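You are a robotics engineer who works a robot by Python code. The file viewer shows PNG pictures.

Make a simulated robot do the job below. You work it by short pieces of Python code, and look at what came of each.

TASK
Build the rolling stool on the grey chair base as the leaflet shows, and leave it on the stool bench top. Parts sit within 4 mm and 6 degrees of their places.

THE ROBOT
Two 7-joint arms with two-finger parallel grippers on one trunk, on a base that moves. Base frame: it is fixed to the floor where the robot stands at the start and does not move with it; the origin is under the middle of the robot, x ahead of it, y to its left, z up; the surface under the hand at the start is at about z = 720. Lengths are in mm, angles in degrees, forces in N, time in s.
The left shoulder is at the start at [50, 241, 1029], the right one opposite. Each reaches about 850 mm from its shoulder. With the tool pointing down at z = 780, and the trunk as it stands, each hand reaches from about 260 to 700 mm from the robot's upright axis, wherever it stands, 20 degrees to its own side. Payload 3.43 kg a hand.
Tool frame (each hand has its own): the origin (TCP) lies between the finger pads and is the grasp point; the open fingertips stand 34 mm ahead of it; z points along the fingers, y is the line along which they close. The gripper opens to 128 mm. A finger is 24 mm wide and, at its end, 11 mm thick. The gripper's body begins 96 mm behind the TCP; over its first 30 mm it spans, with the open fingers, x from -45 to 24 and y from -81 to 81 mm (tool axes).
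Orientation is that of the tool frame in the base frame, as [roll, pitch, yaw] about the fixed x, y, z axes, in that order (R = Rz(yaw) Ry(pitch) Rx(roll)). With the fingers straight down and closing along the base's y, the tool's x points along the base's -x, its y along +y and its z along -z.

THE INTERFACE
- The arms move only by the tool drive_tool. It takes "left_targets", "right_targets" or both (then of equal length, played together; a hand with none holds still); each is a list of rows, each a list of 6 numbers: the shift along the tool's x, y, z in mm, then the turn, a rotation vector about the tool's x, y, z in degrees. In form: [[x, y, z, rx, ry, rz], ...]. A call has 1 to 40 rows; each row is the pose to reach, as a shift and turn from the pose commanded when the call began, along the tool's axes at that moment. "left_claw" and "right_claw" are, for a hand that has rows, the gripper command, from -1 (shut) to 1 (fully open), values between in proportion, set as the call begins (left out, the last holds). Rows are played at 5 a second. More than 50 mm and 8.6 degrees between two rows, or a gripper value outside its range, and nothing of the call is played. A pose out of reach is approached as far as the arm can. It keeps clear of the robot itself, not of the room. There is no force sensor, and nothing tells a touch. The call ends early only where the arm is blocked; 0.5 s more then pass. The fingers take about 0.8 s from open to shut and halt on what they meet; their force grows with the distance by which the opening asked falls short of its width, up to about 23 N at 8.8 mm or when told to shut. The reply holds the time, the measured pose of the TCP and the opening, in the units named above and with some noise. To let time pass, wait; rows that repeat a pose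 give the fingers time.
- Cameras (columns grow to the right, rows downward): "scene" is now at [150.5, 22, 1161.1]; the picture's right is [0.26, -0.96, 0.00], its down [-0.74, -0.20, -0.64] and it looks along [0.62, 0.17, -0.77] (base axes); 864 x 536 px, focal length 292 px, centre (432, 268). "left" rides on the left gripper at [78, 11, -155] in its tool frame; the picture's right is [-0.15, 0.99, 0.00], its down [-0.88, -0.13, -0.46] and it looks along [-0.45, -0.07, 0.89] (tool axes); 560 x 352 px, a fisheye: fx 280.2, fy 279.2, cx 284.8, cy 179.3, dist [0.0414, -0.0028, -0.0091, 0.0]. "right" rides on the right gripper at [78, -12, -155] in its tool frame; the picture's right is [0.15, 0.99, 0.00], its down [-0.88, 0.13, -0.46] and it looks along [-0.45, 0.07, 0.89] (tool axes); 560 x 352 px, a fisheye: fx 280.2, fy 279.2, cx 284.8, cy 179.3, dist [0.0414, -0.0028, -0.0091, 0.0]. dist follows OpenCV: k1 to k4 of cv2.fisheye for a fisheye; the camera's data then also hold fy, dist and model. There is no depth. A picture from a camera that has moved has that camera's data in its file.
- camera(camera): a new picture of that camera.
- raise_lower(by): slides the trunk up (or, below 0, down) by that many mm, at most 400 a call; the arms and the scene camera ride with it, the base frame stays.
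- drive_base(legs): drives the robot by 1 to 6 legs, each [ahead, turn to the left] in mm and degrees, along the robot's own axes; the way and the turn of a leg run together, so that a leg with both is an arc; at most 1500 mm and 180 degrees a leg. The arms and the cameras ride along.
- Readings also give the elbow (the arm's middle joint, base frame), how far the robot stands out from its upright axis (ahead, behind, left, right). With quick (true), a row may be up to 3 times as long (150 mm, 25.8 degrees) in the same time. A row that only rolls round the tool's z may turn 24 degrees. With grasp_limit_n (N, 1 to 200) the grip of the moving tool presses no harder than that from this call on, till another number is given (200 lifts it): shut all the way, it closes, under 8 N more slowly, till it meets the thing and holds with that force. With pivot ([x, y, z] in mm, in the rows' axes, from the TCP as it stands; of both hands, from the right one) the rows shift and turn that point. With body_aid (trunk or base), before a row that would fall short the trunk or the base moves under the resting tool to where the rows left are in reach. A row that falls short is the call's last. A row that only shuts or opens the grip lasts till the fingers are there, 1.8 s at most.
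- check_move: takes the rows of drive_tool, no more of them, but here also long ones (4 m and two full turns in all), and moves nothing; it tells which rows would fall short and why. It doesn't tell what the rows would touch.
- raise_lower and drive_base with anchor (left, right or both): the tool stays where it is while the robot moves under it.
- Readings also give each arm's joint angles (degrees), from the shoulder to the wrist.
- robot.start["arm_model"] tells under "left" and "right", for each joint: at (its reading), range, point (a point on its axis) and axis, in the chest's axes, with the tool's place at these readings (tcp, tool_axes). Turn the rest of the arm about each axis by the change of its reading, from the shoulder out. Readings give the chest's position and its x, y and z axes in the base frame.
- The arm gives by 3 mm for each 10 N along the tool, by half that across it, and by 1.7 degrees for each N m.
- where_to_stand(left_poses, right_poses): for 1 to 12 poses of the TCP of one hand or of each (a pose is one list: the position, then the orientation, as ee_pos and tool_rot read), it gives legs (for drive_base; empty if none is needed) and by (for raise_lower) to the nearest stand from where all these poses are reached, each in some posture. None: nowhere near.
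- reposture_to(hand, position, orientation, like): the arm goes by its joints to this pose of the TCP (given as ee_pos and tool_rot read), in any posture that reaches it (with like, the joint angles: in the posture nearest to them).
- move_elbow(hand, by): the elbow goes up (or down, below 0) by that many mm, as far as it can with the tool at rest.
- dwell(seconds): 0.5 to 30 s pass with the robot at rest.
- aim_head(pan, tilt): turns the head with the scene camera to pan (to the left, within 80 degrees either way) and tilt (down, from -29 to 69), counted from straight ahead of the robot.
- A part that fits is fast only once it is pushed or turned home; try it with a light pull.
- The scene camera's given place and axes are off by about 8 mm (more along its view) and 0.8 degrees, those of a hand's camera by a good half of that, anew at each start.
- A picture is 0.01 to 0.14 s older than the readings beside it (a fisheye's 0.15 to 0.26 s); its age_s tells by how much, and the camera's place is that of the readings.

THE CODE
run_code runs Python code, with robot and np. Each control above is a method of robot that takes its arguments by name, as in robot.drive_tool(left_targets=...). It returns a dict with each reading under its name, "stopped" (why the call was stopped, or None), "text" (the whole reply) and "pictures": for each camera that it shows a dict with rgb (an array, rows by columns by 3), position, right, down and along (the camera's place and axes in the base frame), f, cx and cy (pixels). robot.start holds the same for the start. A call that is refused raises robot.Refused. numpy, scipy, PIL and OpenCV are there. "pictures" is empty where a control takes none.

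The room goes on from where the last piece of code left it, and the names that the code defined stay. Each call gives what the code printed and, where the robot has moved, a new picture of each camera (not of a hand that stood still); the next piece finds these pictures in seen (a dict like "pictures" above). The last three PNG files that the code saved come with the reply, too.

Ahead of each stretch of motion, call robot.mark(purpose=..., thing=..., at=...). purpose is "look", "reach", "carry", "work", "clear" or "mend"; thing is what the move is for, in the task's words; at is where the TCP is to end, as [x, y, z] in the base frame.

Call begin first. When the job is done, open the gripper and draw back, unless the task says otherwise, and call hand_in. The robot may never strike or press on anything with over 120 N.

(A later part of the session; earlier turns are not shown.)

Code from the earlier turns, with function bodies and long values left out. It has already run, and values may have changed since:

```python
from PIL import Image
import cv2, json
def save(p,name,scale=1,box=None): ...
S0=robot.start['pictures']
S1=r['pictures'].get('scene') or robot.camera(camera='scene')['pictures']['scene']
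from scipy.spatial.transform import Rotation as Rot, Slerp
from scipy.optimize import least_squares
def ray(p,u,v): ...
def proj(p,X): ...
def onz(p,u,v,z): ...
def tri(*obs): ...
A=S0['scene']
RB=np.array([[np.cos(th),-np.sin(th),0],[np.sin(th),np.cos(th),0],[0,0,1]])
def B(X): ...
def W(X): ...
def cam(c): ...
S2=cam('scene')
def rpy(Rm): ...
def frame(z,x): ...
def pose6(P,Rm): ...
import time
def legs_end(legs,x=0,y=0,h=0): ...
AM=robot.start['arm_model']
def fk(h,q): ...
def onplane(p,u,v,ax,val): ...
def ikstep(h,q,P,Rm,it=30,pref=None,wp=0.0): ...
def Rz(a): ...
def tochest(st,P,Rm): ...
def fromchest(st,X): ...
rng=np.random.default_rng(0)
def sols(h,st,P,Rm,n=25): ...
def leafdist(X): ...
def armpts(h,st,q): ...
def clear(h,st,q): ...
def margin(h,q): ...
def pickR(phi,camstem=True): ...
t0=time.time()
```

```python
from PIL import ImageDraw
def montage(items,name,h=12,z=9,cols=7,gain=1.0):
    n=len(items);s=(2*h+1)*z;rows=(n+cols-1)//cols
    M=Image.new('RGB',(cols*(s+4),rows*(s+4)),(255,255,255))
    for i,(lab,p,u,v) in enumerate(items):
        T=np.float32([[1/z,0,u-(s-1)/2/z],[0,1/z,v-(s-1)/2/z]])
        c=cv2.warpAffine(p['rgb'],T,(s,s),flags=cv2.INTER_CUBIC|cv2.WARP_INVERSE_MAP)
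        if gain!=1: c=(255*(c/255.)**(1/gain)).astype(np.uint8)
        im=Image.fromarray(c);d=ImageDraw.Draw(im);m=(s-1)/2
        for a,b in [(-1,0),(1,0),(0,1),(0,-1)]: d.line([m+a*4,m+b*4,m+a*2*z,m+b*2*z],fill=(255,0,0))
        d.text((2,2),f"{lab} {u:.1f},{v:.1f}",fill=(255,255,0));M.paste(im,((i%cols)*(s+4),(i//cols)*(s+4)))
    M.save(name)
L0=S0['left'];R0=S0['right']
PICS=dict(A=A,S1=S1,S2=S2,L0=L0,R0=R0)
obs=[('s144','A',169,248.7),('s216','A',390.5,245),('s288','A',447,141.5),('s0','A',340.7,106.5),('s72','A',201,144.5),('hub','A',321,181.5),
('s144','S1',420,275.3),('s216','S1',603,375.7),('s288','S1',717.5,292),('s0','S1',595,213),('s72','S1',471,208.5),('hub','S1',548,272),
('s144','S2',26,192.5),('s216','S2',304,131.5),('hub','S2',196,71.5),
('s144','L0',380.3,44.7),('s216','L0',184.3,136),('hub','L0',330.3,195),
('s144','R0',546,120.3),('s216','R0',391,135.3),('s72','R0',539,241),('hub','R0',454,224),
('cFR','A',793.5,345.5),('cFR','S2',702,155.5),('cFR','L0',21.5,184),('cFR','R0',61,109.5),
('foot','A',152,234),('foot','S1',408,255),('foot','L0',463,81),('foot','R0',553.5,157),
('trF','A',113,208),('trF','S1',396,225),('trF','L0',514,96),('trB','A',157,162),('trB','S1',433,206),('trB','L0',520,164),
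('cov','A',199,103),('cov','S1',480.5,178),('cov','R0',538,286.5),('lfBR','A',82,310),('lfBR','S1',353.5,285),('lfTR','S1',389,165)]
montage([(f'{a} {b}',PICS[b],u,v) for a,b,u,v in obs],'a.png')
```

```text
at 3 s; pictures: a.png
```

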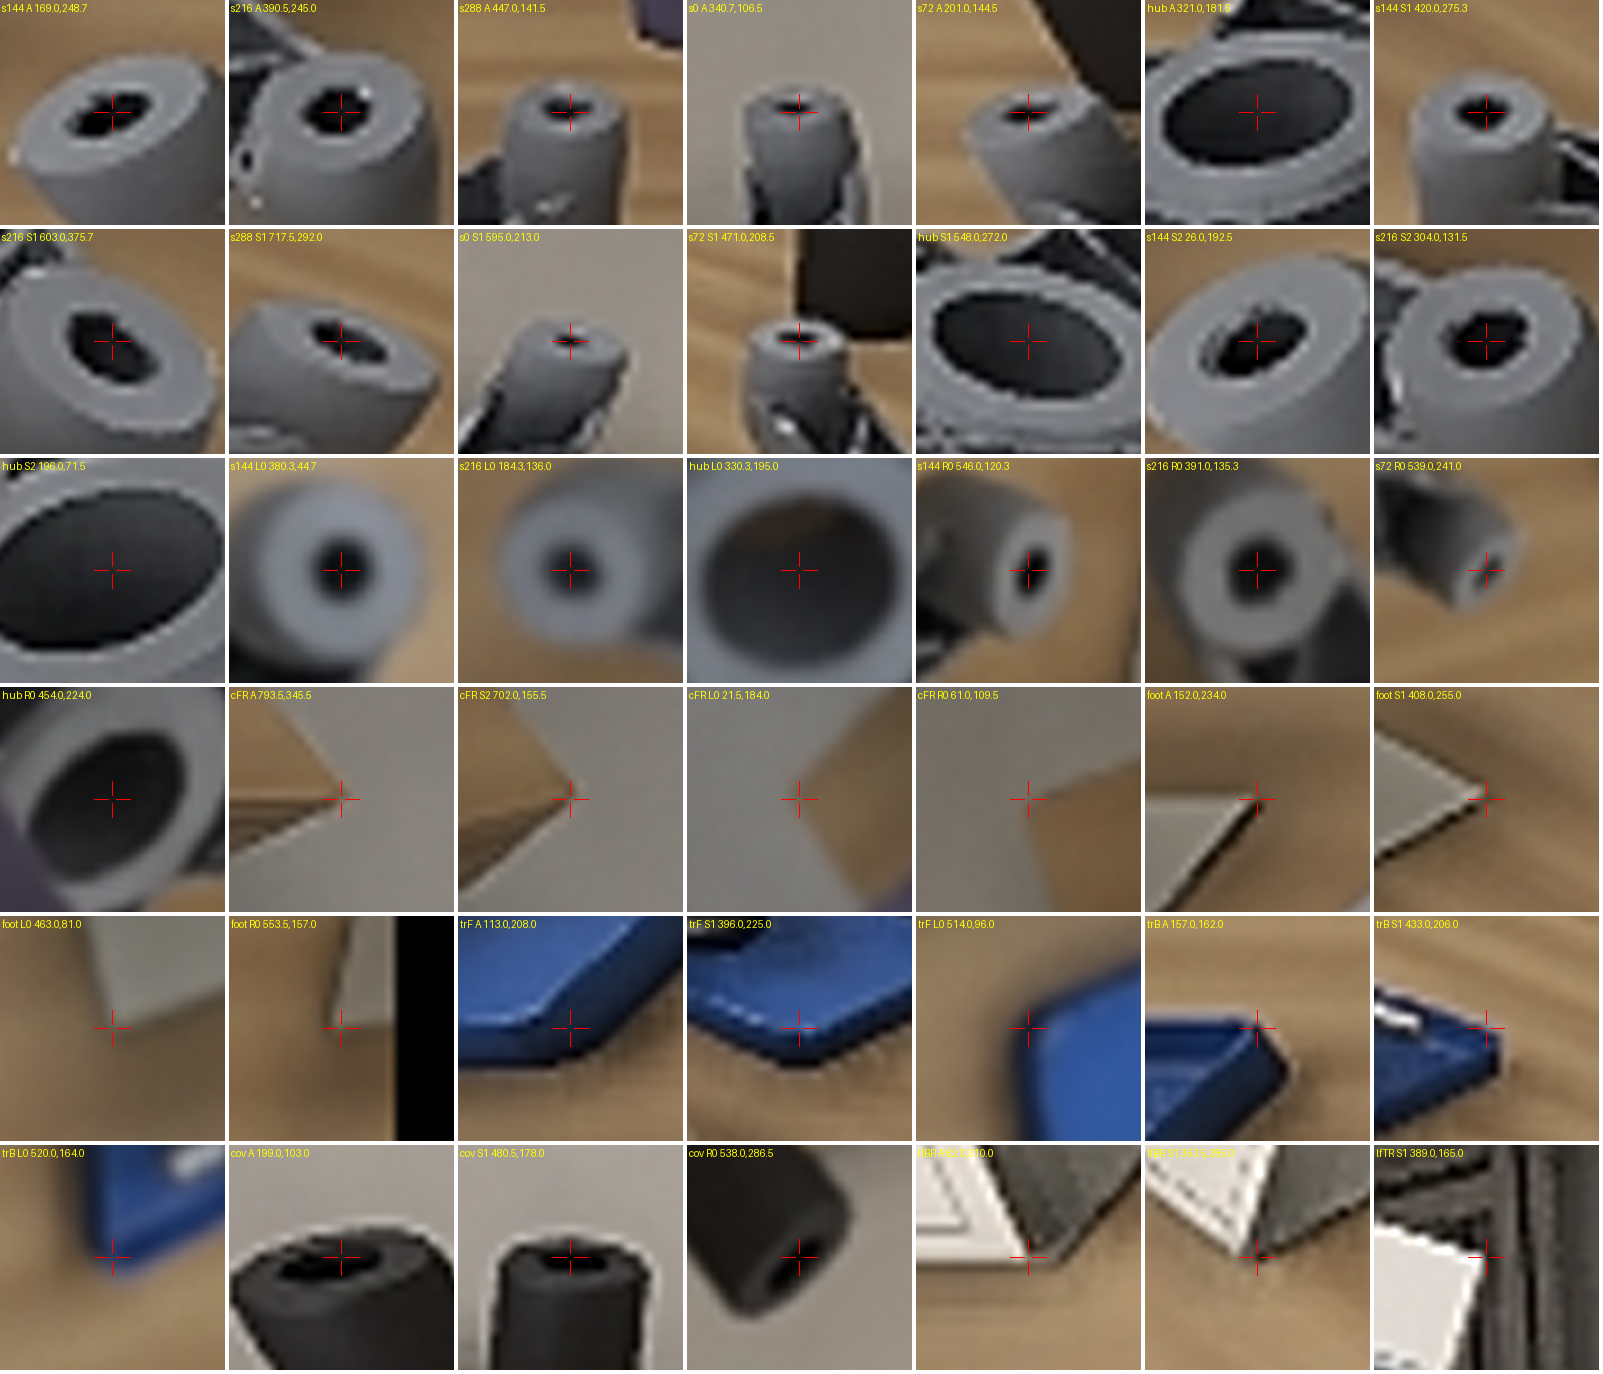

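```python
obs=[('s144','A',168.6,249.0),('s216','A',390.1,244.9),('s288','A',446.7,141.2),('s0','A',340.5,106.0),('s72','A',201.1,144.3),('hub','A',321,181.5),
('s144','S1',419.6,275.3),('s216','S1',603,376.4),('s288','S1',718.4,292.1),('s0','S1',595,213),('s72','S1',470.6,208.2),('hub','S1',547.8,272.3),
('s144','S2',25.6,192.8),('s216','S2',304.1,131.2),('hub','S2',195.4,71.5),
('s144','L0',380.2,44.5),('s216','L0',184.3,136.1),('hub','L0',330.4,196.2),
('s144','R0',546.3,120.4),('s216','R0',391.2,135.3),('s72','R0',539.1,241.3),('hub','R0',453.4,224.8),
('cFR','A',794.2,345.3),('cFR','S2',702.7,155.5),('cFR','L0',20.8,184),('cFR','R0',60.6,109.5),
('foot','A',151.8,233.6),('foot','S1',408.3,254.2),('foot','L0',462.6,81.3),('foot','R0',552.5,157.3),
('cov','A',197.8,103.5),('cov','S1',480.6,178.4),('cov','R0',537.6,287)]
CAMOF=dict(A='scene',S1='scene',S2='scene',L0='left',R0='right')
CAL={k:np.zeros(6) for k in ['scene','left','right']}
def cal(p,c,x=None):
    x=CAL[c] if x is None else x
    Rm=np.stack([p['right'],p['down'],p['along']],1).astype(float)
    U,_,Vt=np.linalg.svd(Rm);Rm=U@Vt
    R2=Rm@Rot.from_rotvec(np.radians(x[3:6])).as_matrix()
    o=dict(p);o['position']=B(p['position']+Rm@x[:3]);o['right'],o['down'],o['along']=B(R2.T);return o   # in bench frame
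def star(b):
    o={'hub':np.array([b[0],b[1],b[2]])}
    for k in range(5):
        a=np.radians(72*k+b[5]);o[f's{72*k}']=np.array([b[0]+b[3]*np.cos(a),b[1]+b[3]*np.sin(a),b[4]])
    return o
def res(x):
    C=dict(scene=x[:6],left=x[6:12],right=x[12:18]);P=star(x[18:24]);P['cFR']=np.r_[x[24:26],x[31]];P['foot']=np.r_[x[26:28],x[31]+2];P['cov']=x[28:31]
    cp={k:cal(PICS[k],CAMOF[k],C[CAMOF[k]]) for k in PICS}
    r=[(proj(cp[b],P[a])-[u,v])/0.3 for a,b,u,v in obs]
    return np.r_[np.ravel(r),x[:3]/[4,4,7],x[3:6]/.5,x[6:9]/3,x[9:12]/.3,x[12:15]/3,x[15:18]/.3,(x[31]-720)/8]
x0=np.r_[np.zeros(18),739,211,768,305,808,0,340,-608,621,557,1053,623,850,720]
s=least_squares(res,x0);x=s.x
np.set_printoptions(precision=2)
print(x[:18].reshape(3,6),x[18:24],x[24:],np.abs(s.fun[:2*len(obs)]).max()*.3,s.cost)
print(np.sqrt(np.diag(np.linalg.inv(s.jac.T@s.jac))))
CAL=dict(scene=x[:6],left=x[6:12],right=x[12:18]);ZT=x[31]
cA,cS1,cS2,cL0,cR0=[cal(PICS[k],CAMOF[k]) for k in ['A','S1','S2','L0','R0']]
np.set_printoptions(precision=1)
for n,p,uv in [('FR',cA,(794,345.3)),('BR',cA,(602,122)),('BL',cA,(104,128)),('F0',cA,(0,364)),('FL',cS1,(243,241)),('BL',cS1,(417,177)),('lfBR',cS1,(352,285)),('lfBR',cA,(81,310.3)),('lfBL',cS1,(277,229)),('collar',cA,(540,156))]: print(n,onz(p,*uv,ZT))
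def onp(p,u,v,ax,val):
    o,d=ray(p,u,v);return o+d*(val-o[ax])/d[ax]
vv=onz(cS1,352,285,ZT)[1];print(onp(cS1,388.6,164.7,1,vv),onp(cA,0,135,1,vv),onp(cS1,299.5,138.5,1,onz(cS1,277,229,ZT)[1]))
for uv in [(109.5,161),(70.5,161.5),(32.5,162),(61.5,181.5),(22,181)]: print(onz(cA,*uv,ZT+57))
print(tri((cA,109.5,161),(cS1,411,199)),tri((cA,61.5,181.5),(cS1,385,203),(cL0,553,104)))
```

```text
[[ 8.63 -9.96 12.9   0.01 -0.31 -0.12]
 [-2.6   3.49  1.35 -0.13 -0.35  0.29]
 [ 5.32 -1.27  2.07 -0.26  0.37  0.12]] [734.73 205.74 780.94 298.3  822.94   0.17] [ 357.35 -610.01  637.83  566.1  1057.16  610.18  823.95  719.78] 0.4534901200297554 26.70499546202012
[0.9  0.93 1.11 0.05 0.07 0.07 2.26 1.93 1.31 0.18 0.11 0.09 1.3  1.78 1.31 0.14 0.08 0.08 3.75 1.74 2.73 1.7  2.51 0.09 2.03 3.92 3.45 3.73 7.58
 5.51 3.34 3.23]
FR [ 357.5 -609.8  719.8]
BR [1148.5 -613.9  719.8]
BL [1147.2 1021.2  719.8]
F0 [352.7 630.7 719.8]
FL [ 352.6 1005.9  719.8]
BL [1135.1 1011.3  719.8]
lfBR [447.6 574.  719.8]
lfBR [447.4 577.8 719.8]
lfBL [ 458.5 1003.2  719.8]
collar [ 939.1 -353.3  719.8]
[600.1 574.  982.1] [587.9 574.  961.3] [ 611.2 1003.2  975.8]
[841.  747.7 776.8]
[841.  842.1 776.8]
[841.  933.8 776.8]
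[755.5 797.  776.8]
[759.6 888.7 776.8]
(array([868.5, 781.3, 759.1]), [2.0, 2.0]) (array([750.1, 789.1, 779.3]), [1.0, 1.2, 0.3])
at 3 s; pictures: none, as the robot has not moved
```

```python
HUB=np.array([734.7,205.7]);RS=298.3;ZS=823
def leafdist(X):
    X=np.atleast_2d(X);a=np.array([450,720.]);b=np.array([608,982.]);c=np.array([625,720.])
    def sd(p,a,b):
        t=np.clip(((p-a)@(b-a))/((b-a)@(b-a)),0,1);return np.linalg.norm(p-a-t[:,None]*(b-a),axis=1)
    p=X[:,[0,2]];d=np.minimum(sd(p,a,b),sd(p,b,c))
    ins=(p[:,1]<720+(p[:,0]-450)*262/158)&(p[:,0]<615);d[ins]=0
    dv=np.maximum(0,np.maximum(570-X[:,1],X[:,1]-1005));return np.hypot(d,dv)
def sweep(h,st,P,Rm,seeds=4):
    p,R=tochest(st,P,Rm);out=[]
    ss=sols(h,st,P,Rm,seeds)
    if not ss: ss=sols(h,st,P,Rm,seeds*2)
    for q0 in ss:
        if any(np.abs(q0-o).max()<15 for o in out): continue
        out.append(q0)
        for sg in (1,-1):
            q=q0.copy();prev=None
            for k in range(40):
                pp,RR,pts,ax=fk(h,q);J=np.vstack([np.cross(ax,pp-pts).T,200*ax.T]);n=np.linalg.svd(J)[2][-1]
                n=n*sg if prev is None else n*np.sign(n@prev);prev=n
                q2,e,a=ikstep(h,q+n*10,p,R,5)
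                if e>1 or a>1 or margin(h,q2)<0.5 or np.abs(q2-q).max()<1: break
                q=q2;out.append(q)
    return out
def best(h,st,P,Rm,seeds=5):
    ss=[q for q in sweep(h,st,P,Rm,seeds) if margin(h,q)>4]
    if not ss: return None,None
    c=[min(clear(h,st,q),70)+0.3*min(margin(h,q),30) for q in ss];q=ss[int(np.argmax(c))]
    return round(clear(h,st,q)),q
def insR(phi,psi):  # tool heading psi (deg from +u), phi below horizontal, camera underneath
    s,c=np.sin(np.radians(phi)),np.cos(np.radians(phi))
    return Rz(psi)@frame((c,0,-s),(-s,0,-c))
def holdR(al,tilt=0,sg=1):  # leg direction al; tilt>0 points outward; sg=+1: camera outboard
    s,c=np.sin(np.radians(tilt)),np.cos(np.radians(tilt))
    return Rz(al)@frame((s,0,-c),np.array((c,0,s))*sg)
def legP(al,r,z): return np.r_[HUB+r*np.array([np.cos(np.radians(al)),np.sin(np.radians(al))]),z]
CAST=[(757,795,752),(757,889,752),(841,748,752),(841,842,752),(841,934,752)]
t0=time.time()
for st in [(225,600,0,120),(225,660,0,150),(215,620,-10,150),(195,620,-17,170)]:
  print('st',st)
  for phi in [20,35]:
    print('  pick',phi,[best('left',st,P,pickR(phi))[0] for P in CAST])
  print('  ins',[(al,psi,best('left',st,legP(al,RS,ZS+35),insR(30,psi))[0]) for al,psi in [(72,-90),(72,-70),(80,-90),(144,-70),(160,-60),(180,-60)]])
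  print('  hold',[(al,best('right',st,legP(al,225,ZS-10),holdR(al,0,-1))[0]) for al in [72,80,90,144,216,252]])
print(time.time()-t0)
```

```text
st (225, 600, 0, 120)
  pick 20 [40, 42, 46, 44, None]
  pick 35 [34, 31, 18, None, None]
  ins [(72, -90, 43), (72, -70, 52), (80, -90, 58), (144, -70, 57), (160, -60, 85), (180, -60, None)]
  hold [(72, 146), (80, 123), (90, 106), (144, 140), (216, 365), (252, 365)]
st (225, 660, 0, 150)
  pick 20 [42, 42, 38, 45, 18]
  pick 35 [29, 28, 1, None, None]
  ins [(72, -90, None), (72, -70, 46), (80, -90, 50), (144, -70, 57), (160, -60, None), (180, -60, None)]
  hold [(72, 146), (80, 123), (90, 106), (144, 140), (216, 212), (252, 350)]
st (215, 620, -10, 150)
  pick 20 [42, 42, 73, 72, 62]
  pick 35 [41, 41, 52, 41, None]
  ins [(72, -90, 69), (72, -70, 64), (80, -90, 72), (144, -70, 57), (160, -60, 83), (180, -60, None)]
  hold [(72, 146), (80, 123), (90, 106), (144, None), (216, 412), (252, 336)]
st (195, 620, -17, 170)
  pick 20 [42, 42, 71, 70, 60]
  pick 35 [40, 41, 57, 44, None]
  ins [(72, -90, 71), (72, -70, 69), (80, -90, 71), (144, -70, 57), (160, -60, 71), (180, -60, None)]
  hold [(72, None), (80, None), (90, 106), (144, 140), (216, 412), (252, None)]
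14.963483810424805
at 3 s; pictures: none, as the robot has not moved
```

```python
st=(218,615,-8,140)
np.set_printoptions(precision=0)
def fam(h,st,P,Rm,seeds=10):
    ss=[q for q in sweep(h,st,P,Rm,seeds)]
    if not ss: print('   none');return
    ss.sort(key=lambda q:(q[5]>0,fk(h,q)[2][3][2]))
    for q in ss[::max(1,len(ss)//7)]: print('   ',q,'el',fromchest(st,fk(h,q)[2][3]),'clr',round(clear(h,st,q)),'m',round(margin(h,q)))
for P in [CAST[0],CAST[4]]:
    print('pick',P);fam('left',st,P,pickR(22))
print('ins');fam('left',st,legP(72,RS,ZS+35),insR(22,-80))
for al in [72,144]:
    print('hold',al);fam('right',st,legP(al,230,ZS-15),holdR(al,25,1))
```

```text
pick (757, 795, 752)
    [  28.    6.   11.   78.   24. -107.   93.] el [464. 862. 905.] clr -55 m 8
    [  35.  -12.   37.   78.   -8. -110.   71.] el [482. 769. 929.] clr -55 m 5
    [ 38.  41. -42.  78.  72. -79. 117.] el [ 488. 1016.  988.] clr -55 m 36
    [  77.   49. -107.   78.  109.  -50.  117.] el [ 541. 1036. 1114.] clr 19 m 40
    [  97.   38. -144.   78.  144.  -34.  101.] el [ 575.  993. 1183.] clr 42 m 3
    [  30.   30.  -22.   78. -123.   90.  -68.] el [472. 975. 944.] clr -55 m 25
    [ 62.  50. -84.  78. -84.  59. -61.] el [ 522. 1042. 1071.] clr -7 m 56
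    [  91.   43. -132.   78.  -51.   39.  -71.] el [ 563. 1013. 1161.] clr 42 m 15
pick (841, 934, 752)
    [ 54.  22.  13.  28.  23. -92.  72.] el [ 558.  932. 1016.] clr -29 m 23
    [ 56.  17.  33.  28.   2. -93.  67.] el [ 565.  913. 1019.] clr -26 m 22
    [ 55.  30. -21.  28.  57. -86.  79.] el [ 551.  963. 1027.] clr -20 m 26
    [ 63.  12.  66.  28. -33. -91.  58.] el [ 580.  890. 1039.] clr -7 m 24
    [ 61.  36. -58.  28.  89. -79.  81.] el [ 554.  984. 1051.] clr -2 m 26
    [ 66.  38. -80.  28. 108. -74.  80.] el [ 559.  988. 1068.] clr 11 m 26
    [ 75.  12. 113.  28. -82. -80.  52.] el [ 597.  887. 1083.] clr 32 m 26
    [  75.   37. -116.   28.  140.  -67.   76.] el [ 570.  984. 1095.] clr 32 m 24
    [  80.   35. -137.   28.  160.  -65.   71.] el [ 578.  974. 1109.] clr 43 m 4
ins
    [ 38.  -3. -10.  57.  66. -67. -73.] el [503. 796. 938.] clr -55 m 20
    [ 43.   9. -35.  57.  90. -53. -70.] el [527. 852. 956.] clr -55 m 32
    [ 58.  19. -72.  57. 129. -36. -79.] el [ 566.  895. 1014.] clr -35 m 35
    [  85.   13. -133.   57. -138.  -34. -128.] el [ 609.  862. 1129.] clr 49 m 14
    [  38.  -14.   10.   57. -131.   76.  100.] el [491. 748. 944.] clr -55 m 9
    [ 52.  17. -60.  57. -65.  41. 106.] el [554. 886. 993.] clr -45 m 40
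    [  72.   20. -102.   57.   -8.   29.   79.] el [ 592.  895. 1071.] clr 12 m 43
    [  87.   11. -139.   57.   52.   36.   48.] el [ 610.  851. 1139.] clr 54 m 8
hold 72
    [ 48.  -2.  -4.  54.  26. -95. 108.] el [478. 348. 978.] clr 175 m 20
    [ 50. -14.  21.  54.  -0. -98.  96.] el [485. 404. 990.] clr 137 m 9
    [ 58.  17. -49.  54.  69. -79. 123.] el [ 483.  258. 1020.] clr 177 m 36
    [ 78.  23. -97.  54. 110. -58. 123.] el [ 504.  230. 1106.] clr 177 m 46
    [  95.   14. -140.   54.  157.  -45.  107.] el [ 527.  266. 1179.] clr 177 m 7
    [  52.   10.  -31.   54. -127.   86.  -61.] el [478. 288. 995.] clr 177 m 29
    [ 70.  22. -79.  54. -87.  66. -55.] el [ 495.  232. 1071.] clr 177 m 45
    [  89.   18. -125.   54.  -43.   48.  -65.] el [ 519.  246. 1155.] clr 177 m 22
hold 144
    [  32.   37.  -34.   98.   72. -115.   69.] el [356. 172. 963.] clr 176 m 0
    [ 48.  48. -60.  98.  87. -98.  72.] el [ 372.  127. 1031.] clr 176 m 17
    [ 69.  52. -89.  98.  99. -84.  71.] el [ 393.  112. 1096.] clr 176 m 31
    [  90.   49. -117.   98.  112.  -71.   68.] el [ 418.  119. 1159.] clr 176 m 30
    [ 106.   39. -143.   98.  129.  -57.   58.] el [ 449.  152. 1224.] clr 176 m 4
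    [  45.   47.  -56.   98.  -95.  101. -108.] el [ 369.  132. 1020.] clr 176 m 14
    [  66.   52.  -84.   98.  -83.   86. -108.] el [ 389.  113. 1086.] clr 176 m 29
    [  87.   50. -113.   98.  -70.   73. -112.] el [ 413.  116. 1149.] clr 176 m 34
    [ 104.   41. -139.   98.  -54.   59. -120.] el [ 443.  144. 1214.] clr 176 m 8
at 3 s; pictures: none, as the robot has not moved
```

```python
np.set_printoptions(precision=1)
robot.mark(purpose="reach",thing="casters",at=[424,352,1265])
r=robot.raise_lower(by=160)
r=robot.aim_head(pan=78,tilt=40)
print(r['text']);LAST=r
S3=cam('scene');PICS['S3']=S3;CAMOF['S3']='scene'
save(S3,'a.png',2)
```

```text
clock: 7.6
left_ee_pos: [424.5, 352.9, 1264.8]
left_tool_rot: [-180.0, 0.0, -179.9]
left_grip_width: 127.8
left_joint angles: [-19.8, 139.7, 37.3, 77.7, 134.6, -104.4, 19.0]
left_elbow: [147.1, 433.5, 1410.7]
right_ee_pos: [441.4, -6.6, 1226.2]
right_tool_rot: [-179.9, 0.1, -180.0]
right_grip_width: 127.8
right_joint angles: [115.7, 5.2, -74.4, 66.6, 108.4, -115.4, 69.1]
right_elbow: [327.3, -251.2, 1327.8]
trunk travel left (down, up): [-360.0, 41.0]
robot x, y, heading: [-0.7, -0.6, -0.0]
stands out: [486.0, 280.0, 504.0, 319.0]
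chest position: [-0.0, 1.0, 1187.6]
chest axes: [[1.0, 0.0, 0.0], [0.0, 1.0, 0.0], [0.0, 0.0, 1.0]]
head pan, tilt: [77.9, 40.0]
at 8 s; pictures: scene, right, left, a.png
```

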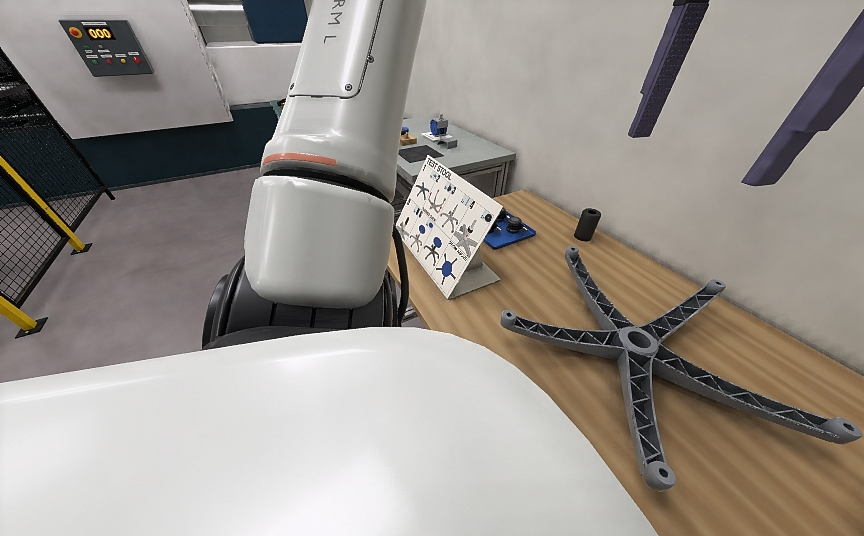

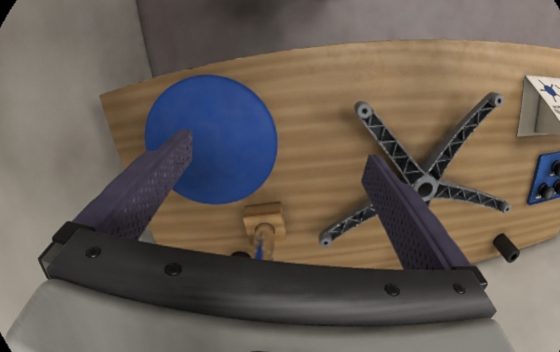

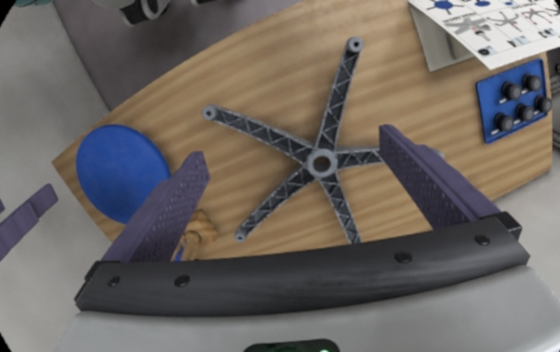

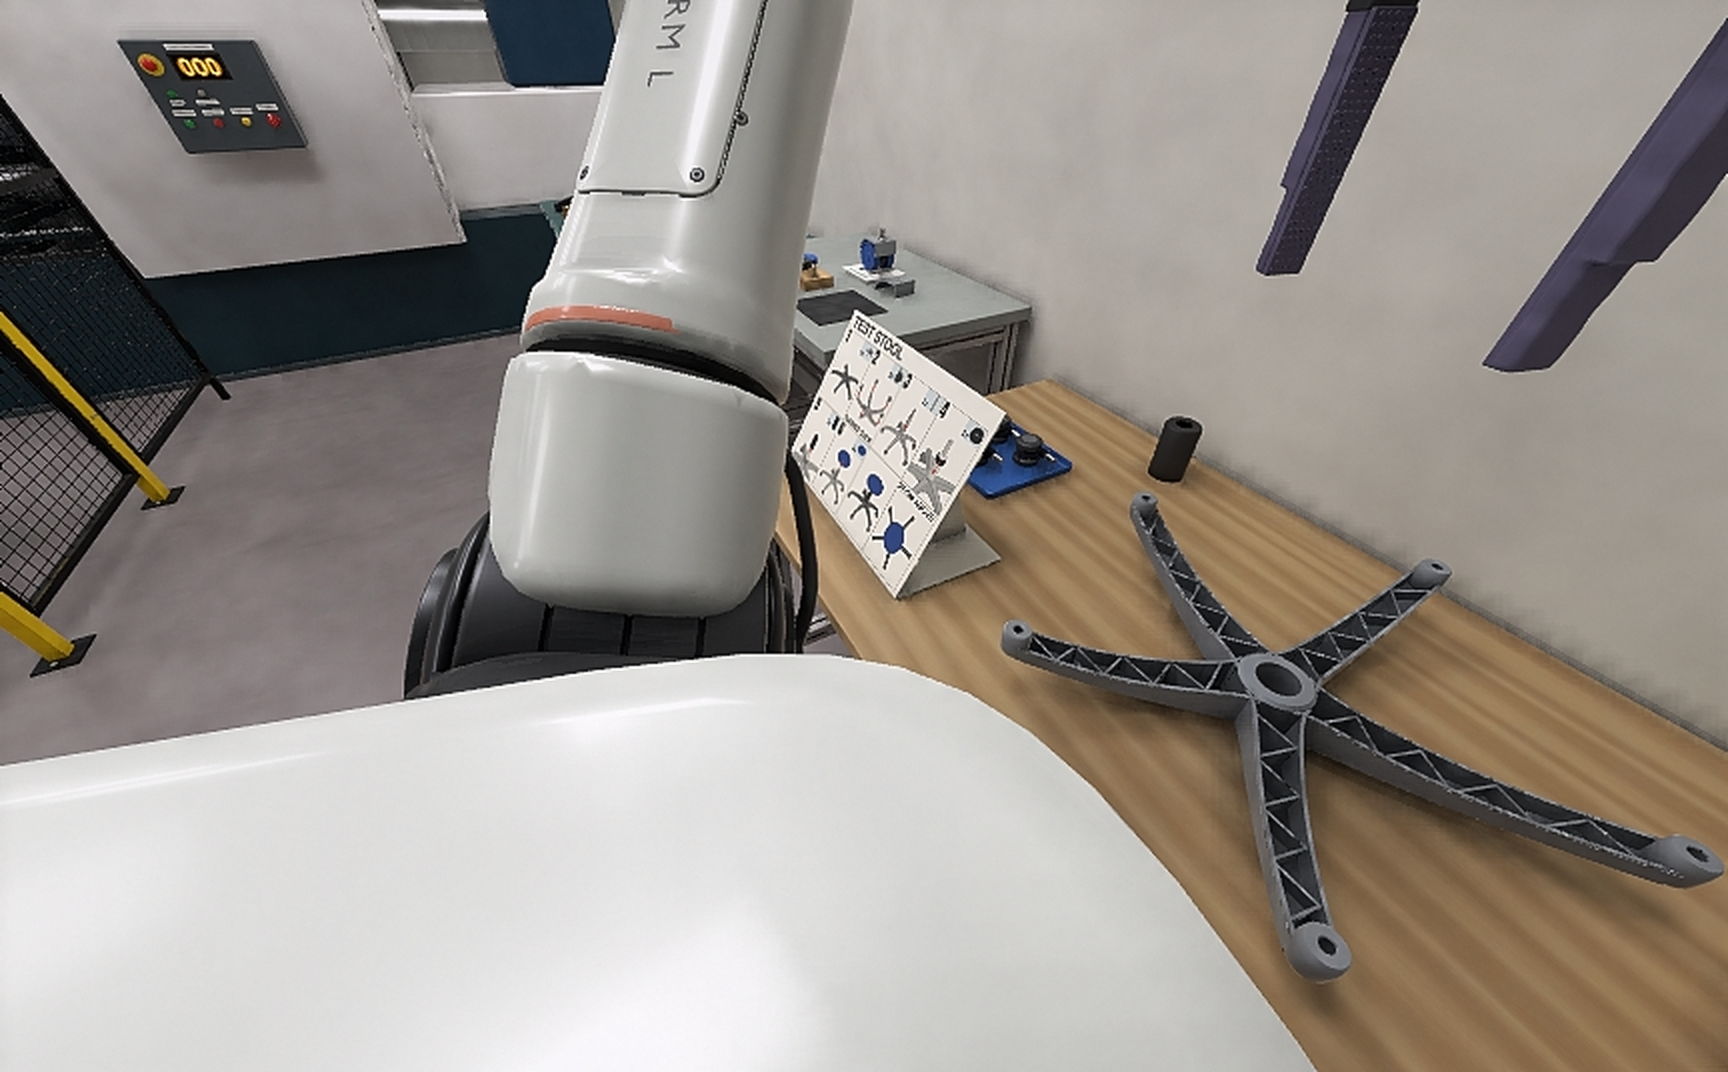

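```python
L1=seen['left'];R1=seen['right'];PICS.update(L1=L1,R1=R1);CAMOF.update(L1='left',R1='right')
cS3,cL1,cR1=cal(S3,'scene'),cal(L1,'left'),cal(R1,'right')
for uv in [(31,327),(81,248),(112,198),(200,175)]: print('fence',onz(cS3,*uv,0))
print('lfTR',tri((cS3,503,206),(cS1,388.6,164.7),(cL1,491,69.5)),'lfTL',tri((cS3,428,155.5),(cS1,299.5,138.5)))
def edgepts(p,lo=30):
    im=p['rgb'].astype(int);m=((im[...,2]-im[...,0])>lo).astype(np.uint8)
    n,lab,stt,cen=cv2.connectedComponentsWithStats(m);k=1+np.argmax(stt[1:,4])
    return max(cv2.findContours((lab==k).astype(np.uint8),cv2.RETR_EXTERNAL,cv2.CHAIN_APPROX_NONE)[0],key=len)[:,0,:].astype(float)
E=[(p,edgepts(p)[::4]) for p in [cA,cS2,cR0,cR1,cL1]]
RY=[[ray(p,u,v) for u,v in e] for p,e in E]
RY=[(np.array([a for a,b in r]),np.array([b for a,b in r])) for r in RY]
def sres(x):
    o=[]
    for O,D in RY:
        P=O+D*((x[2]-O[:,2])/D[:,2])[:,None];d=P[:,:2]-x[:2];rr=np.linalg.norm(d,axis=1)
        dr=np.abs((D[:,:2]*d).sum(1)/rr/D[:,2]); o.append(rr-x[3]-x[4]*(np.sqrt(1+dr**2)-1))
    return np.concatenate(o)
s=least_squares(sres,[560,-290,780,170,15],loss='cauchy',f_scale=1.5);print('seat',s.x)
save(L1,'a.png',5,(380,0,560,200));save(A,'b.png',5,(450,0,630,210))
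print(tri((cA,517,167),(cR1,264.5,229)))
```

```text
fence [-1394.7  2107.6     0. ]
fence [-1399.1  2984.7     0. ]
fence [-1409.7  3952.2     0. ]
fence [-670.3 4203.1    0. ]
lfTR (array([598.1, 570.7, 982.7]), [1.3, 0.8, 0.6]) lfTL (array([606.2, 990.5, 978.7]), [1.0, 1.0])
seat [ 533.1 -319.   778.2  158.4   21. ]
(array([ 790.4, -237.8,  778.7]), [6.0, 6.0])
at 8 s; pictures: a.png, b.png
```

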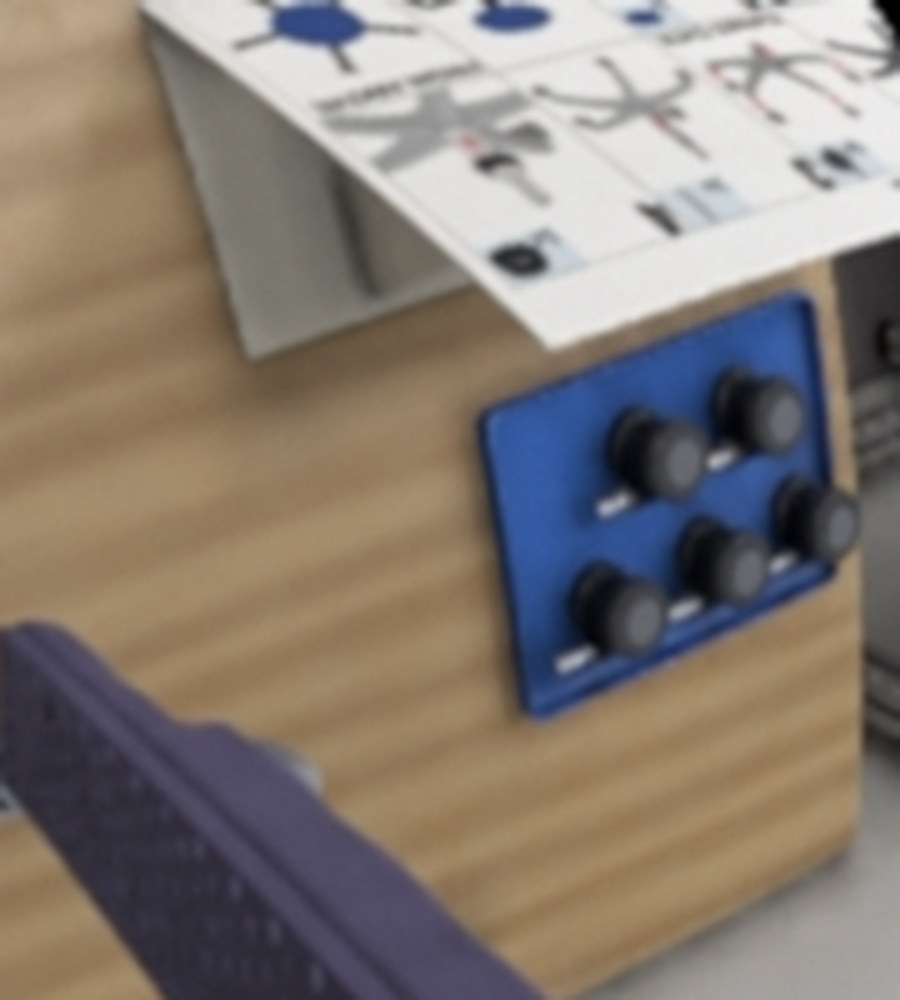

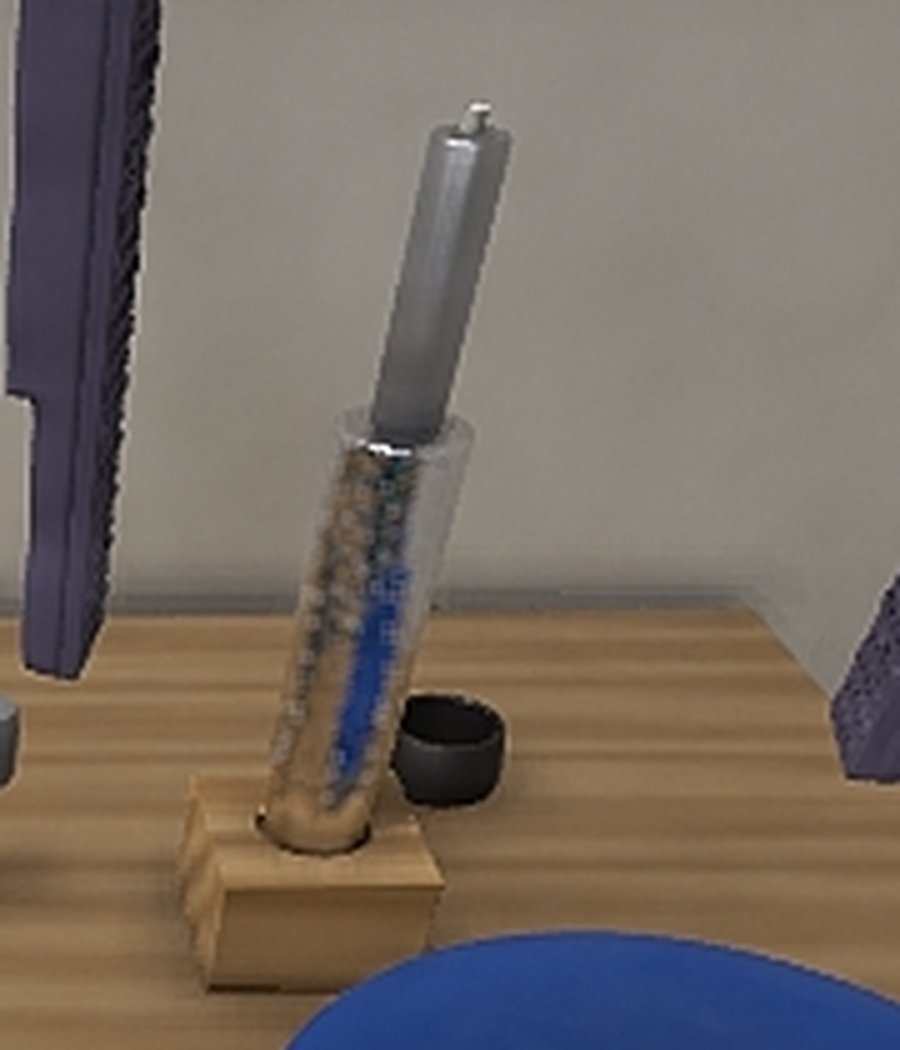

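```python
def leafdist(X):
    X=np.atleast_2d(X);a=np.array([450,720.]);b=np.array([604,983.]);c=np.array([625,720.])
    def sd(p,a,b):
        t=np.clip(((p-a)@(b-a))/((b-a)@(b-a)),0,1);return np.linalg.norm(p-a-t[:,None]*(b-a),axis=1)
    p=X[:,[0,2]];d=np.minimum(sd(p,a,b),sd(p,b,c))
    ins=(p[:,1]<720+(p[:,0]-450)*262/154)&(p[:,0]<612);d[ins]=0
    dv=np.maximum(0,np.maximum(568-X[:,1],X[:,1]-1000));return np.hypot(d,dv)
for uv in [(514.5,92),(535.5,83),(507,123),(528,114),(547,104)]: print(onz(cL1,*uv,777))
CAST=[(757,792,752),(757,885,752),(841,746,752),(841,839,752),(841,932,752)]
r=robot.where_to_stand(left_poses=[pose6(P,pickR(20)) for P in CAST]+[pose6(legP(72,RS,ZS+35),insR(20,-80))],right_poses=[pose6(legP(al,230,ZS-15),holdR(al,25,1)) for al in (72,144)])
print(r['text'])
if r['legs']: x,y,h=legs_end(r['legs']);print(B((x,y,0)),h-16.65)
def summ(h,st,P,Rm):
    ss=[q for q in sweep(h,st,P,Rm,6) if margin(h,q)>2]
    if not ss: return None
    ok=[q[2] for q in ss if clear(h,st,q)>15]
    return (round(ss[0][3]),round(max(ok)) if ok else None)
for st in [(200,610,-12,160),(200,610,-12,195),(210,640,-8,195),(200,560,-12,180),(185,620,-17,195)]:
    print(st,[summ('left',st,P,pickR(20)) for P in CAST],summ('left',st,legP(72,RS,ZS+35),insR(20,-80)),[summ('right',st,legP(al,230,ZS-15),holdR(al,25,1)) for al in (72,144)])
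```

```text
[760.9 797.6 777. ]
[761.3 891.6 777. ]
[842.8 754.1 777. ]
[845.7 844.6 777. ]
[843.1 937.8 777. ]
legs: None
by: None
(200, 610, -12, 160) [(75, 142), (70, 105), (42, 145), (38, 144), (17, 141)] (53, 143) [(29, -2), (87, -41)]
(200, 610, -12, 195) [(70, 141), (64, 144), (33, 138), (27, 139), None] (44, -100) [(10, 139), (83, -36)]
(210, 640, -8, 195) [(68, -94), (65, 143), (25, 143), (25, 144), None] (34, 139) [(39, 145), (89, -31)]
(200, 560, -12, 180) [(70, 141), (61, 145), (36, 143), (23, 140), None] (53, -101) [(23, 38), (87, -40)]
(185, 620, -17, 195) [(71, 141), (66, 108), (36, 141), (30, 141), None] (46, 145) [None, (72, -41)]
at 8 s; pictures: scene
```

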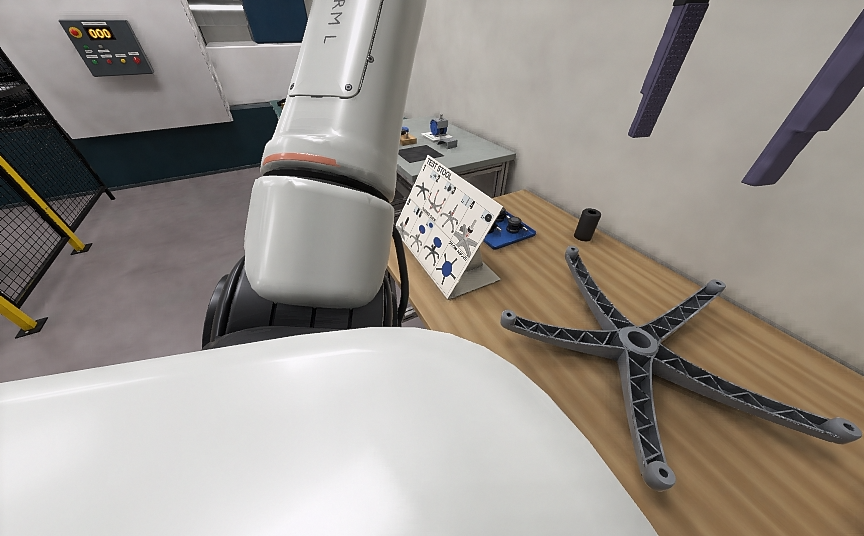

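```python
def stand(r=None):
    r=r or LAST;x,y,h=r['robot x, y, heading'];p=B((x,y,0));return (p[0],p[1],h-16.65,r['chest position'][2]-1029)
print(list(LAST.keys()))
def plan_tsa(st,goal,R,sg=-1):
    # turn, straight, arc(sg=-1: to the right)
    def f(x):
        t=goal[2]-(st[2]+x[0]);return np.array(legs_end([[0,x[0]],[x[1],0],[R*abs(np.radians(t)),t]],*st[:3])[:2])-goal[:2]
    x=least_squares(f,[-sg*95,400]).x;t=goal[2]-(st[2]+x[0])
    return [[0,float(x[0])],[float(x[1]),0],[float(R*abs(np.radians(t))),float(t)]]
legs=plan_tsa(stand(),np.array([165,622,-12]),130);print(legs)
robot.mark(purpose="reach",thing="casters",at=[float(a) for a in W((740,760,1265))])
r=robot.drive_base(legs=legs);print(r['text']);LAST=r
r=robot.aim_head(pan=8,tilt=48);LAST=r
print(stand())
S4=cam('scene');save(S4,'a.png',2)
```

```text
['stopped', 'text', 'clock', 'left_ee_pos', 'left_tool_rot', 'left_grip_width', 'left_joint angles', 'left_elbow', 'right_ee_pos', 'right_tool_rot', 'right_grip_width', 'right_joint angles', 'right_elbow', 'trunk travel left (down, up)', 'robot x, y, heading', 'stands out', 'chest position', 'chest axes', 'head pan, tilt', 'pictures']
[[0, 105.63270368020493], [497.6015707269819, 0], [229.12248668209824, -100.98270368020493]]
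clock: 19.4
left_ee_pos: [384.8, 1030.2, 1264.8]
left_tool_rot: [-180.0, 0.0, -175.3]
left_grip_width: 127.8
left_joint angles: [-19.8, 139.7, 37.3, 77.8, 134.6, -104.3, 19.0]
left_elbow: [101.8, 1087.0, 1410.4]
right_ee_pos: [431.6, 674.3, 1226.0]
right_tool_rot: [180.0, 0.1, -175.4]
right_grip_width: 127.8
right_joint angles: [115.7, 5.3, -74.3, 66.6, 108.4, -115.4, 69.2]
right_elbow: [338.8, 423.4, 1326.6]
trunk travel left (down, up): [-359.0, 42.0]
robot x, y, heading: [-6.8, 645.7, 4.9]
stands out: [486.0, 280.0, 504.0, 319.0]
chest position: [-8.3, 645.7, 1187.9]
chest axes: [[0.9967, 0.0815, -0.0001], [-0.0815, 0.9967, 0.0001], [0.0002, -0.0001, 1.0]]
head pan, tilt: [77.9, 40.0]
cut short: leg 3
(np.float64(178.5898152699418), np.float64(620.5473856860958), -11.749999999999998, 158.9000000000001)
at 21 s; pictures: scene, right, left, a.png
```

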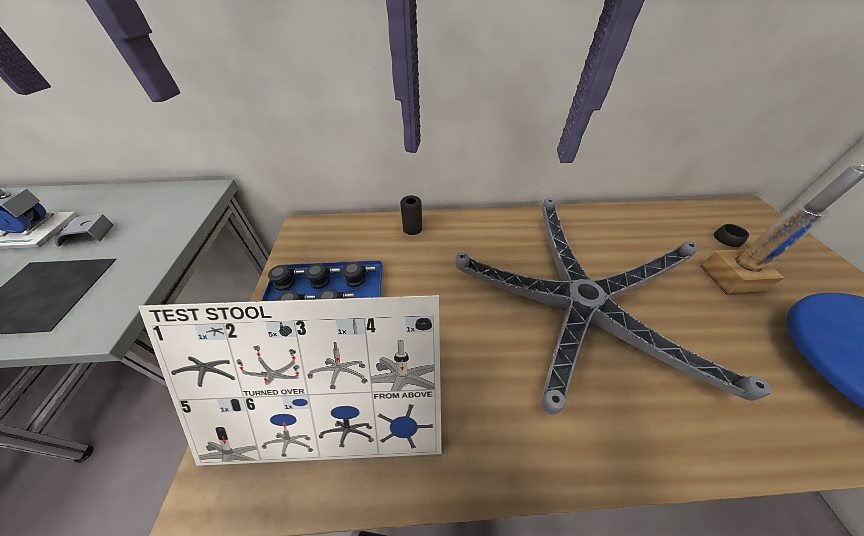

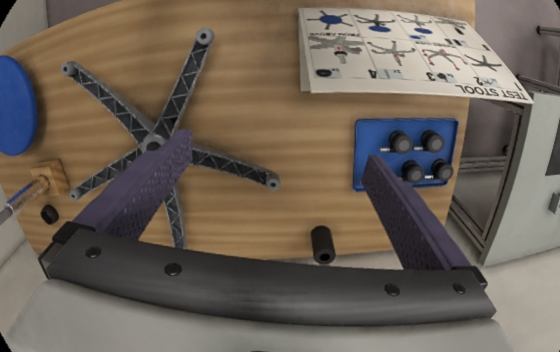

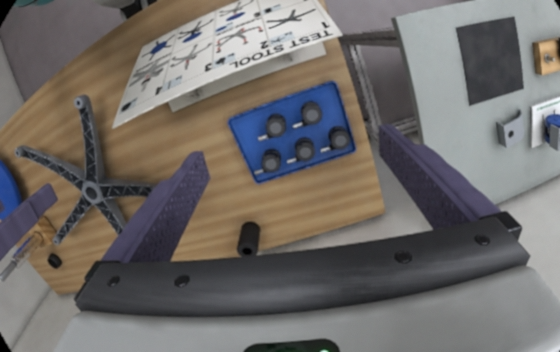

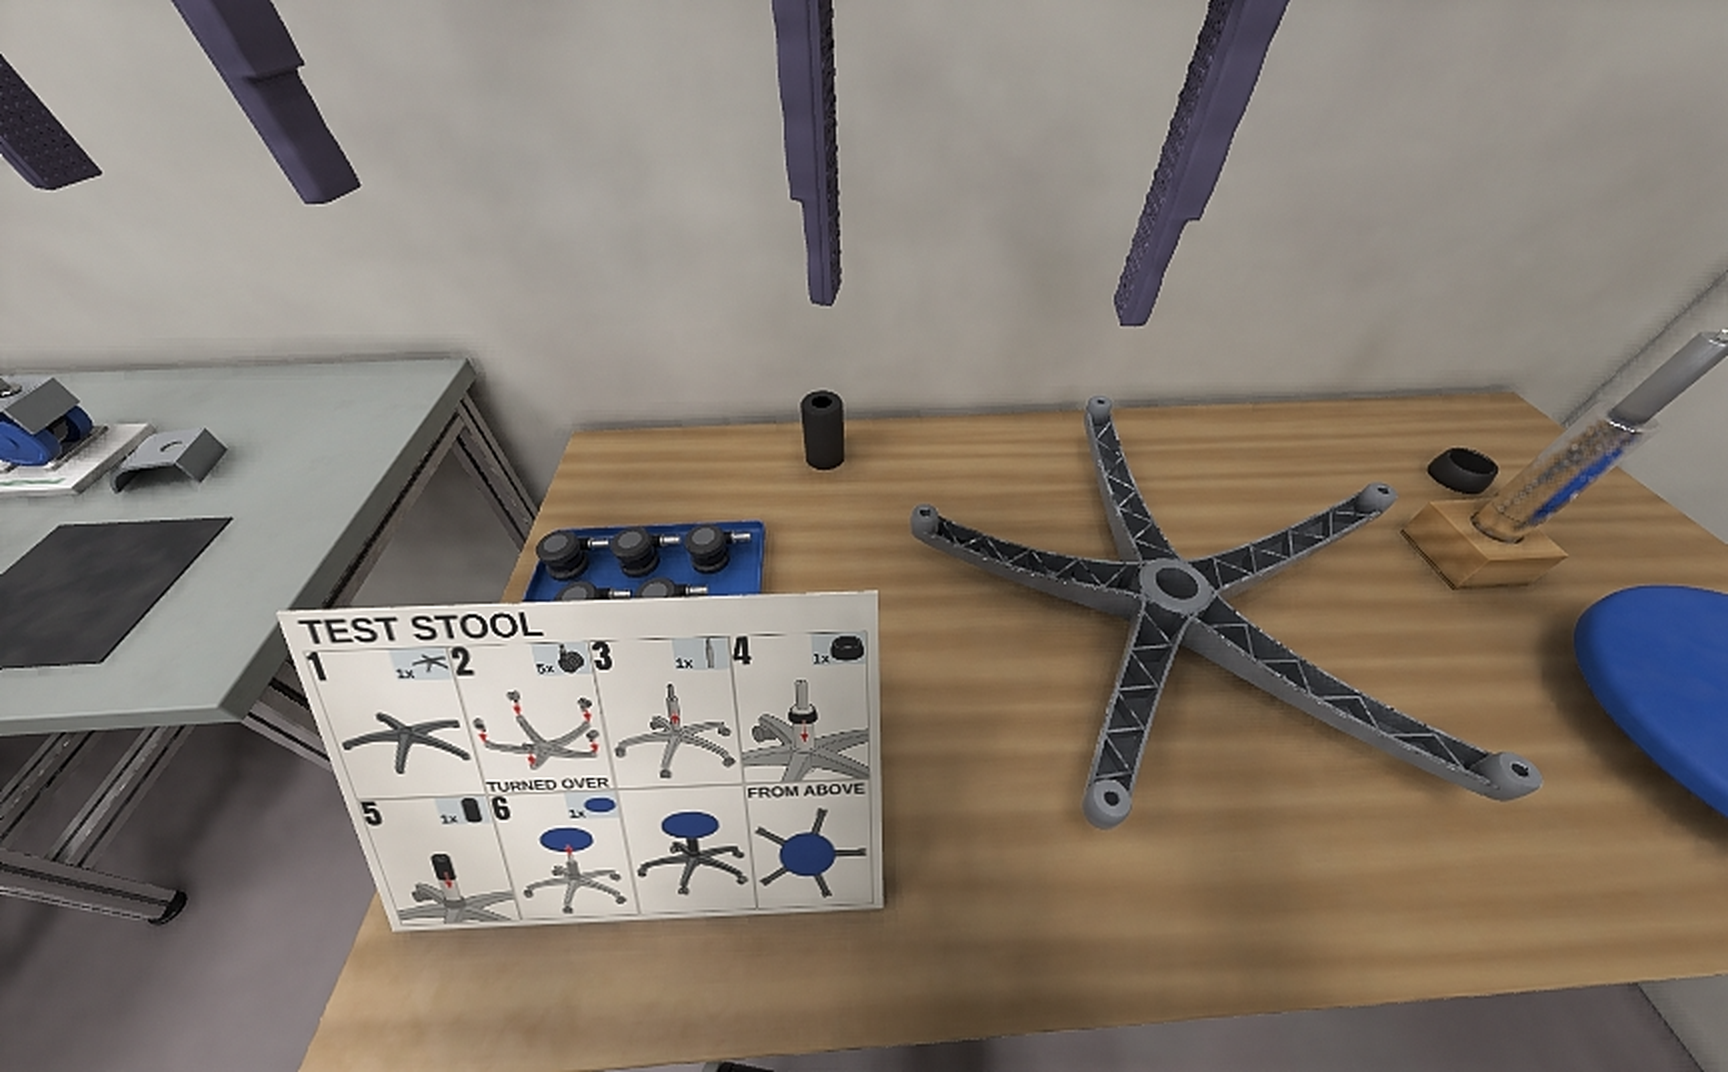

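```python
L2=seen['left'];R2=seen['right'];PICS.update(L2=L2,R2=R2,S4=S4);CAMOF.update(L2='left',R2='right',S4='scene')
def avgcam(c,n=5):
    ps=[cam(c) for i in range(n)];p=dict(ps[0]);p['rgb']=np.mean([q['rgb'] for q in ps],0).round().astype(np.uint8)
    for k in ['position','right','down','along']: p[k]=np.mean([q[k] for q in ps],0)
    return p
S4=avgcam('scene');PICS['S4']=S4
save(S4,'a.png',5.5,(135,290,450,470))
def refine_dark(p,u,v,rad):
    g=p['rgb'].astype(float).mean(2);z=8;h=int(rad*2+2)
    for it in range(3):
        s=(2*h+1)*z;T=np.float32([[1/z,0,u-(s-1)/2/z],[0,1/z,v-(s-1)/2/z]])
        c=cv2.warpAffine(g,T,(s,s),flags=cv2.INTER_LINEAR|cv2.WARP_INVERSE_MAP)
        yy,xx=(np.mgrid[:s,:s]-(s-1)/2)/z;rr=np.hypot(xx,yy)
        lo=c[rr<rad].min();hi=np.percentile(c[rr<rad*1.8],75);w=np.clip((lo+0.6*(hi-lo))-c,0,0.3*(hi-lo))*(rr<rad*1.5)
        u+=(w*xx).sum()/w.sum();v+=(w*yy).sum()/w.sum()
    return u,v
SP=star([734.73,205.74,780.94,298.3,822.94,0.17]);new=[]
vis={'S3':['s144','s216','s288','s0','s72','hub'],'S4':['s144','s216','s288','s0','s72','hub'],'L1':['s144','s216','s288','hub'],'R1':['s144','s216','s288','s72','hub'],'L2':['s144','s216','s288','hub'],'R2':['s144','s216','s288','s72']}
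for k,ns in vis.items():
    p=cal(PICS[k],CAMOF[k])
    for n in ns:
        u,v=proj(p,SP[n]);d=np.linalg.norm(SP[n]-p['position']);rad=(27 if n=='hub' else 8)*300/d
        u2,v2=refine_dark(p,u,v,rad);new.append((n,k,u2,v2));print(n,k,round(u2-u,1),round(v2-v,1),end=' | ')
montage([(f'{a} {b}',PICS[b],u,v) for a,b,u,v in new],'b.png',cols=8,z=8)
```

```text
s144 S3 -0.1 0.4 | s216 S3 -0.1 0.5 | s288 S3 0.1 0.5 | s0 S3 0.0 0.2 | s72 S3 -0.3 0.4 | hub S3 2.2 -2.1 | s144 S4 -0.6 -0.5 | s216 S4 -0.9 -0.3 | s288 S4 -0.5 -0.3 | s0 S4 -0.5 -0.0 | s72 S4 -0.4 -0.4 | hub S4 1.6 -1.9 | s144 L1 -0.4 -0.0 | s216 L1 0.0 -0.5 | s288 L1 -0.5 -0.7 | hub L1 0.2 4.9 | s144 R1 0.3 -0.1 | s216 R1 0.6 -0.0 | s288 R1 0.6 0.1 | s72 R1 -3.1 -1.1 | hub R1 0.1 -2.6 | s144 L2 -0.2 0.1 | s216 L2 3.1 -0.2 | s288 L2 1.8 -1.0 | hub L2 -0.2 3.6 | s144 R2 0.9 0.1 | s216 R2 1.0 0.0 | s288 R2 0.8 -0.2 | s72 R2 0.9 -0.2 |
at 21 s; pictures: a.png, b.png
```

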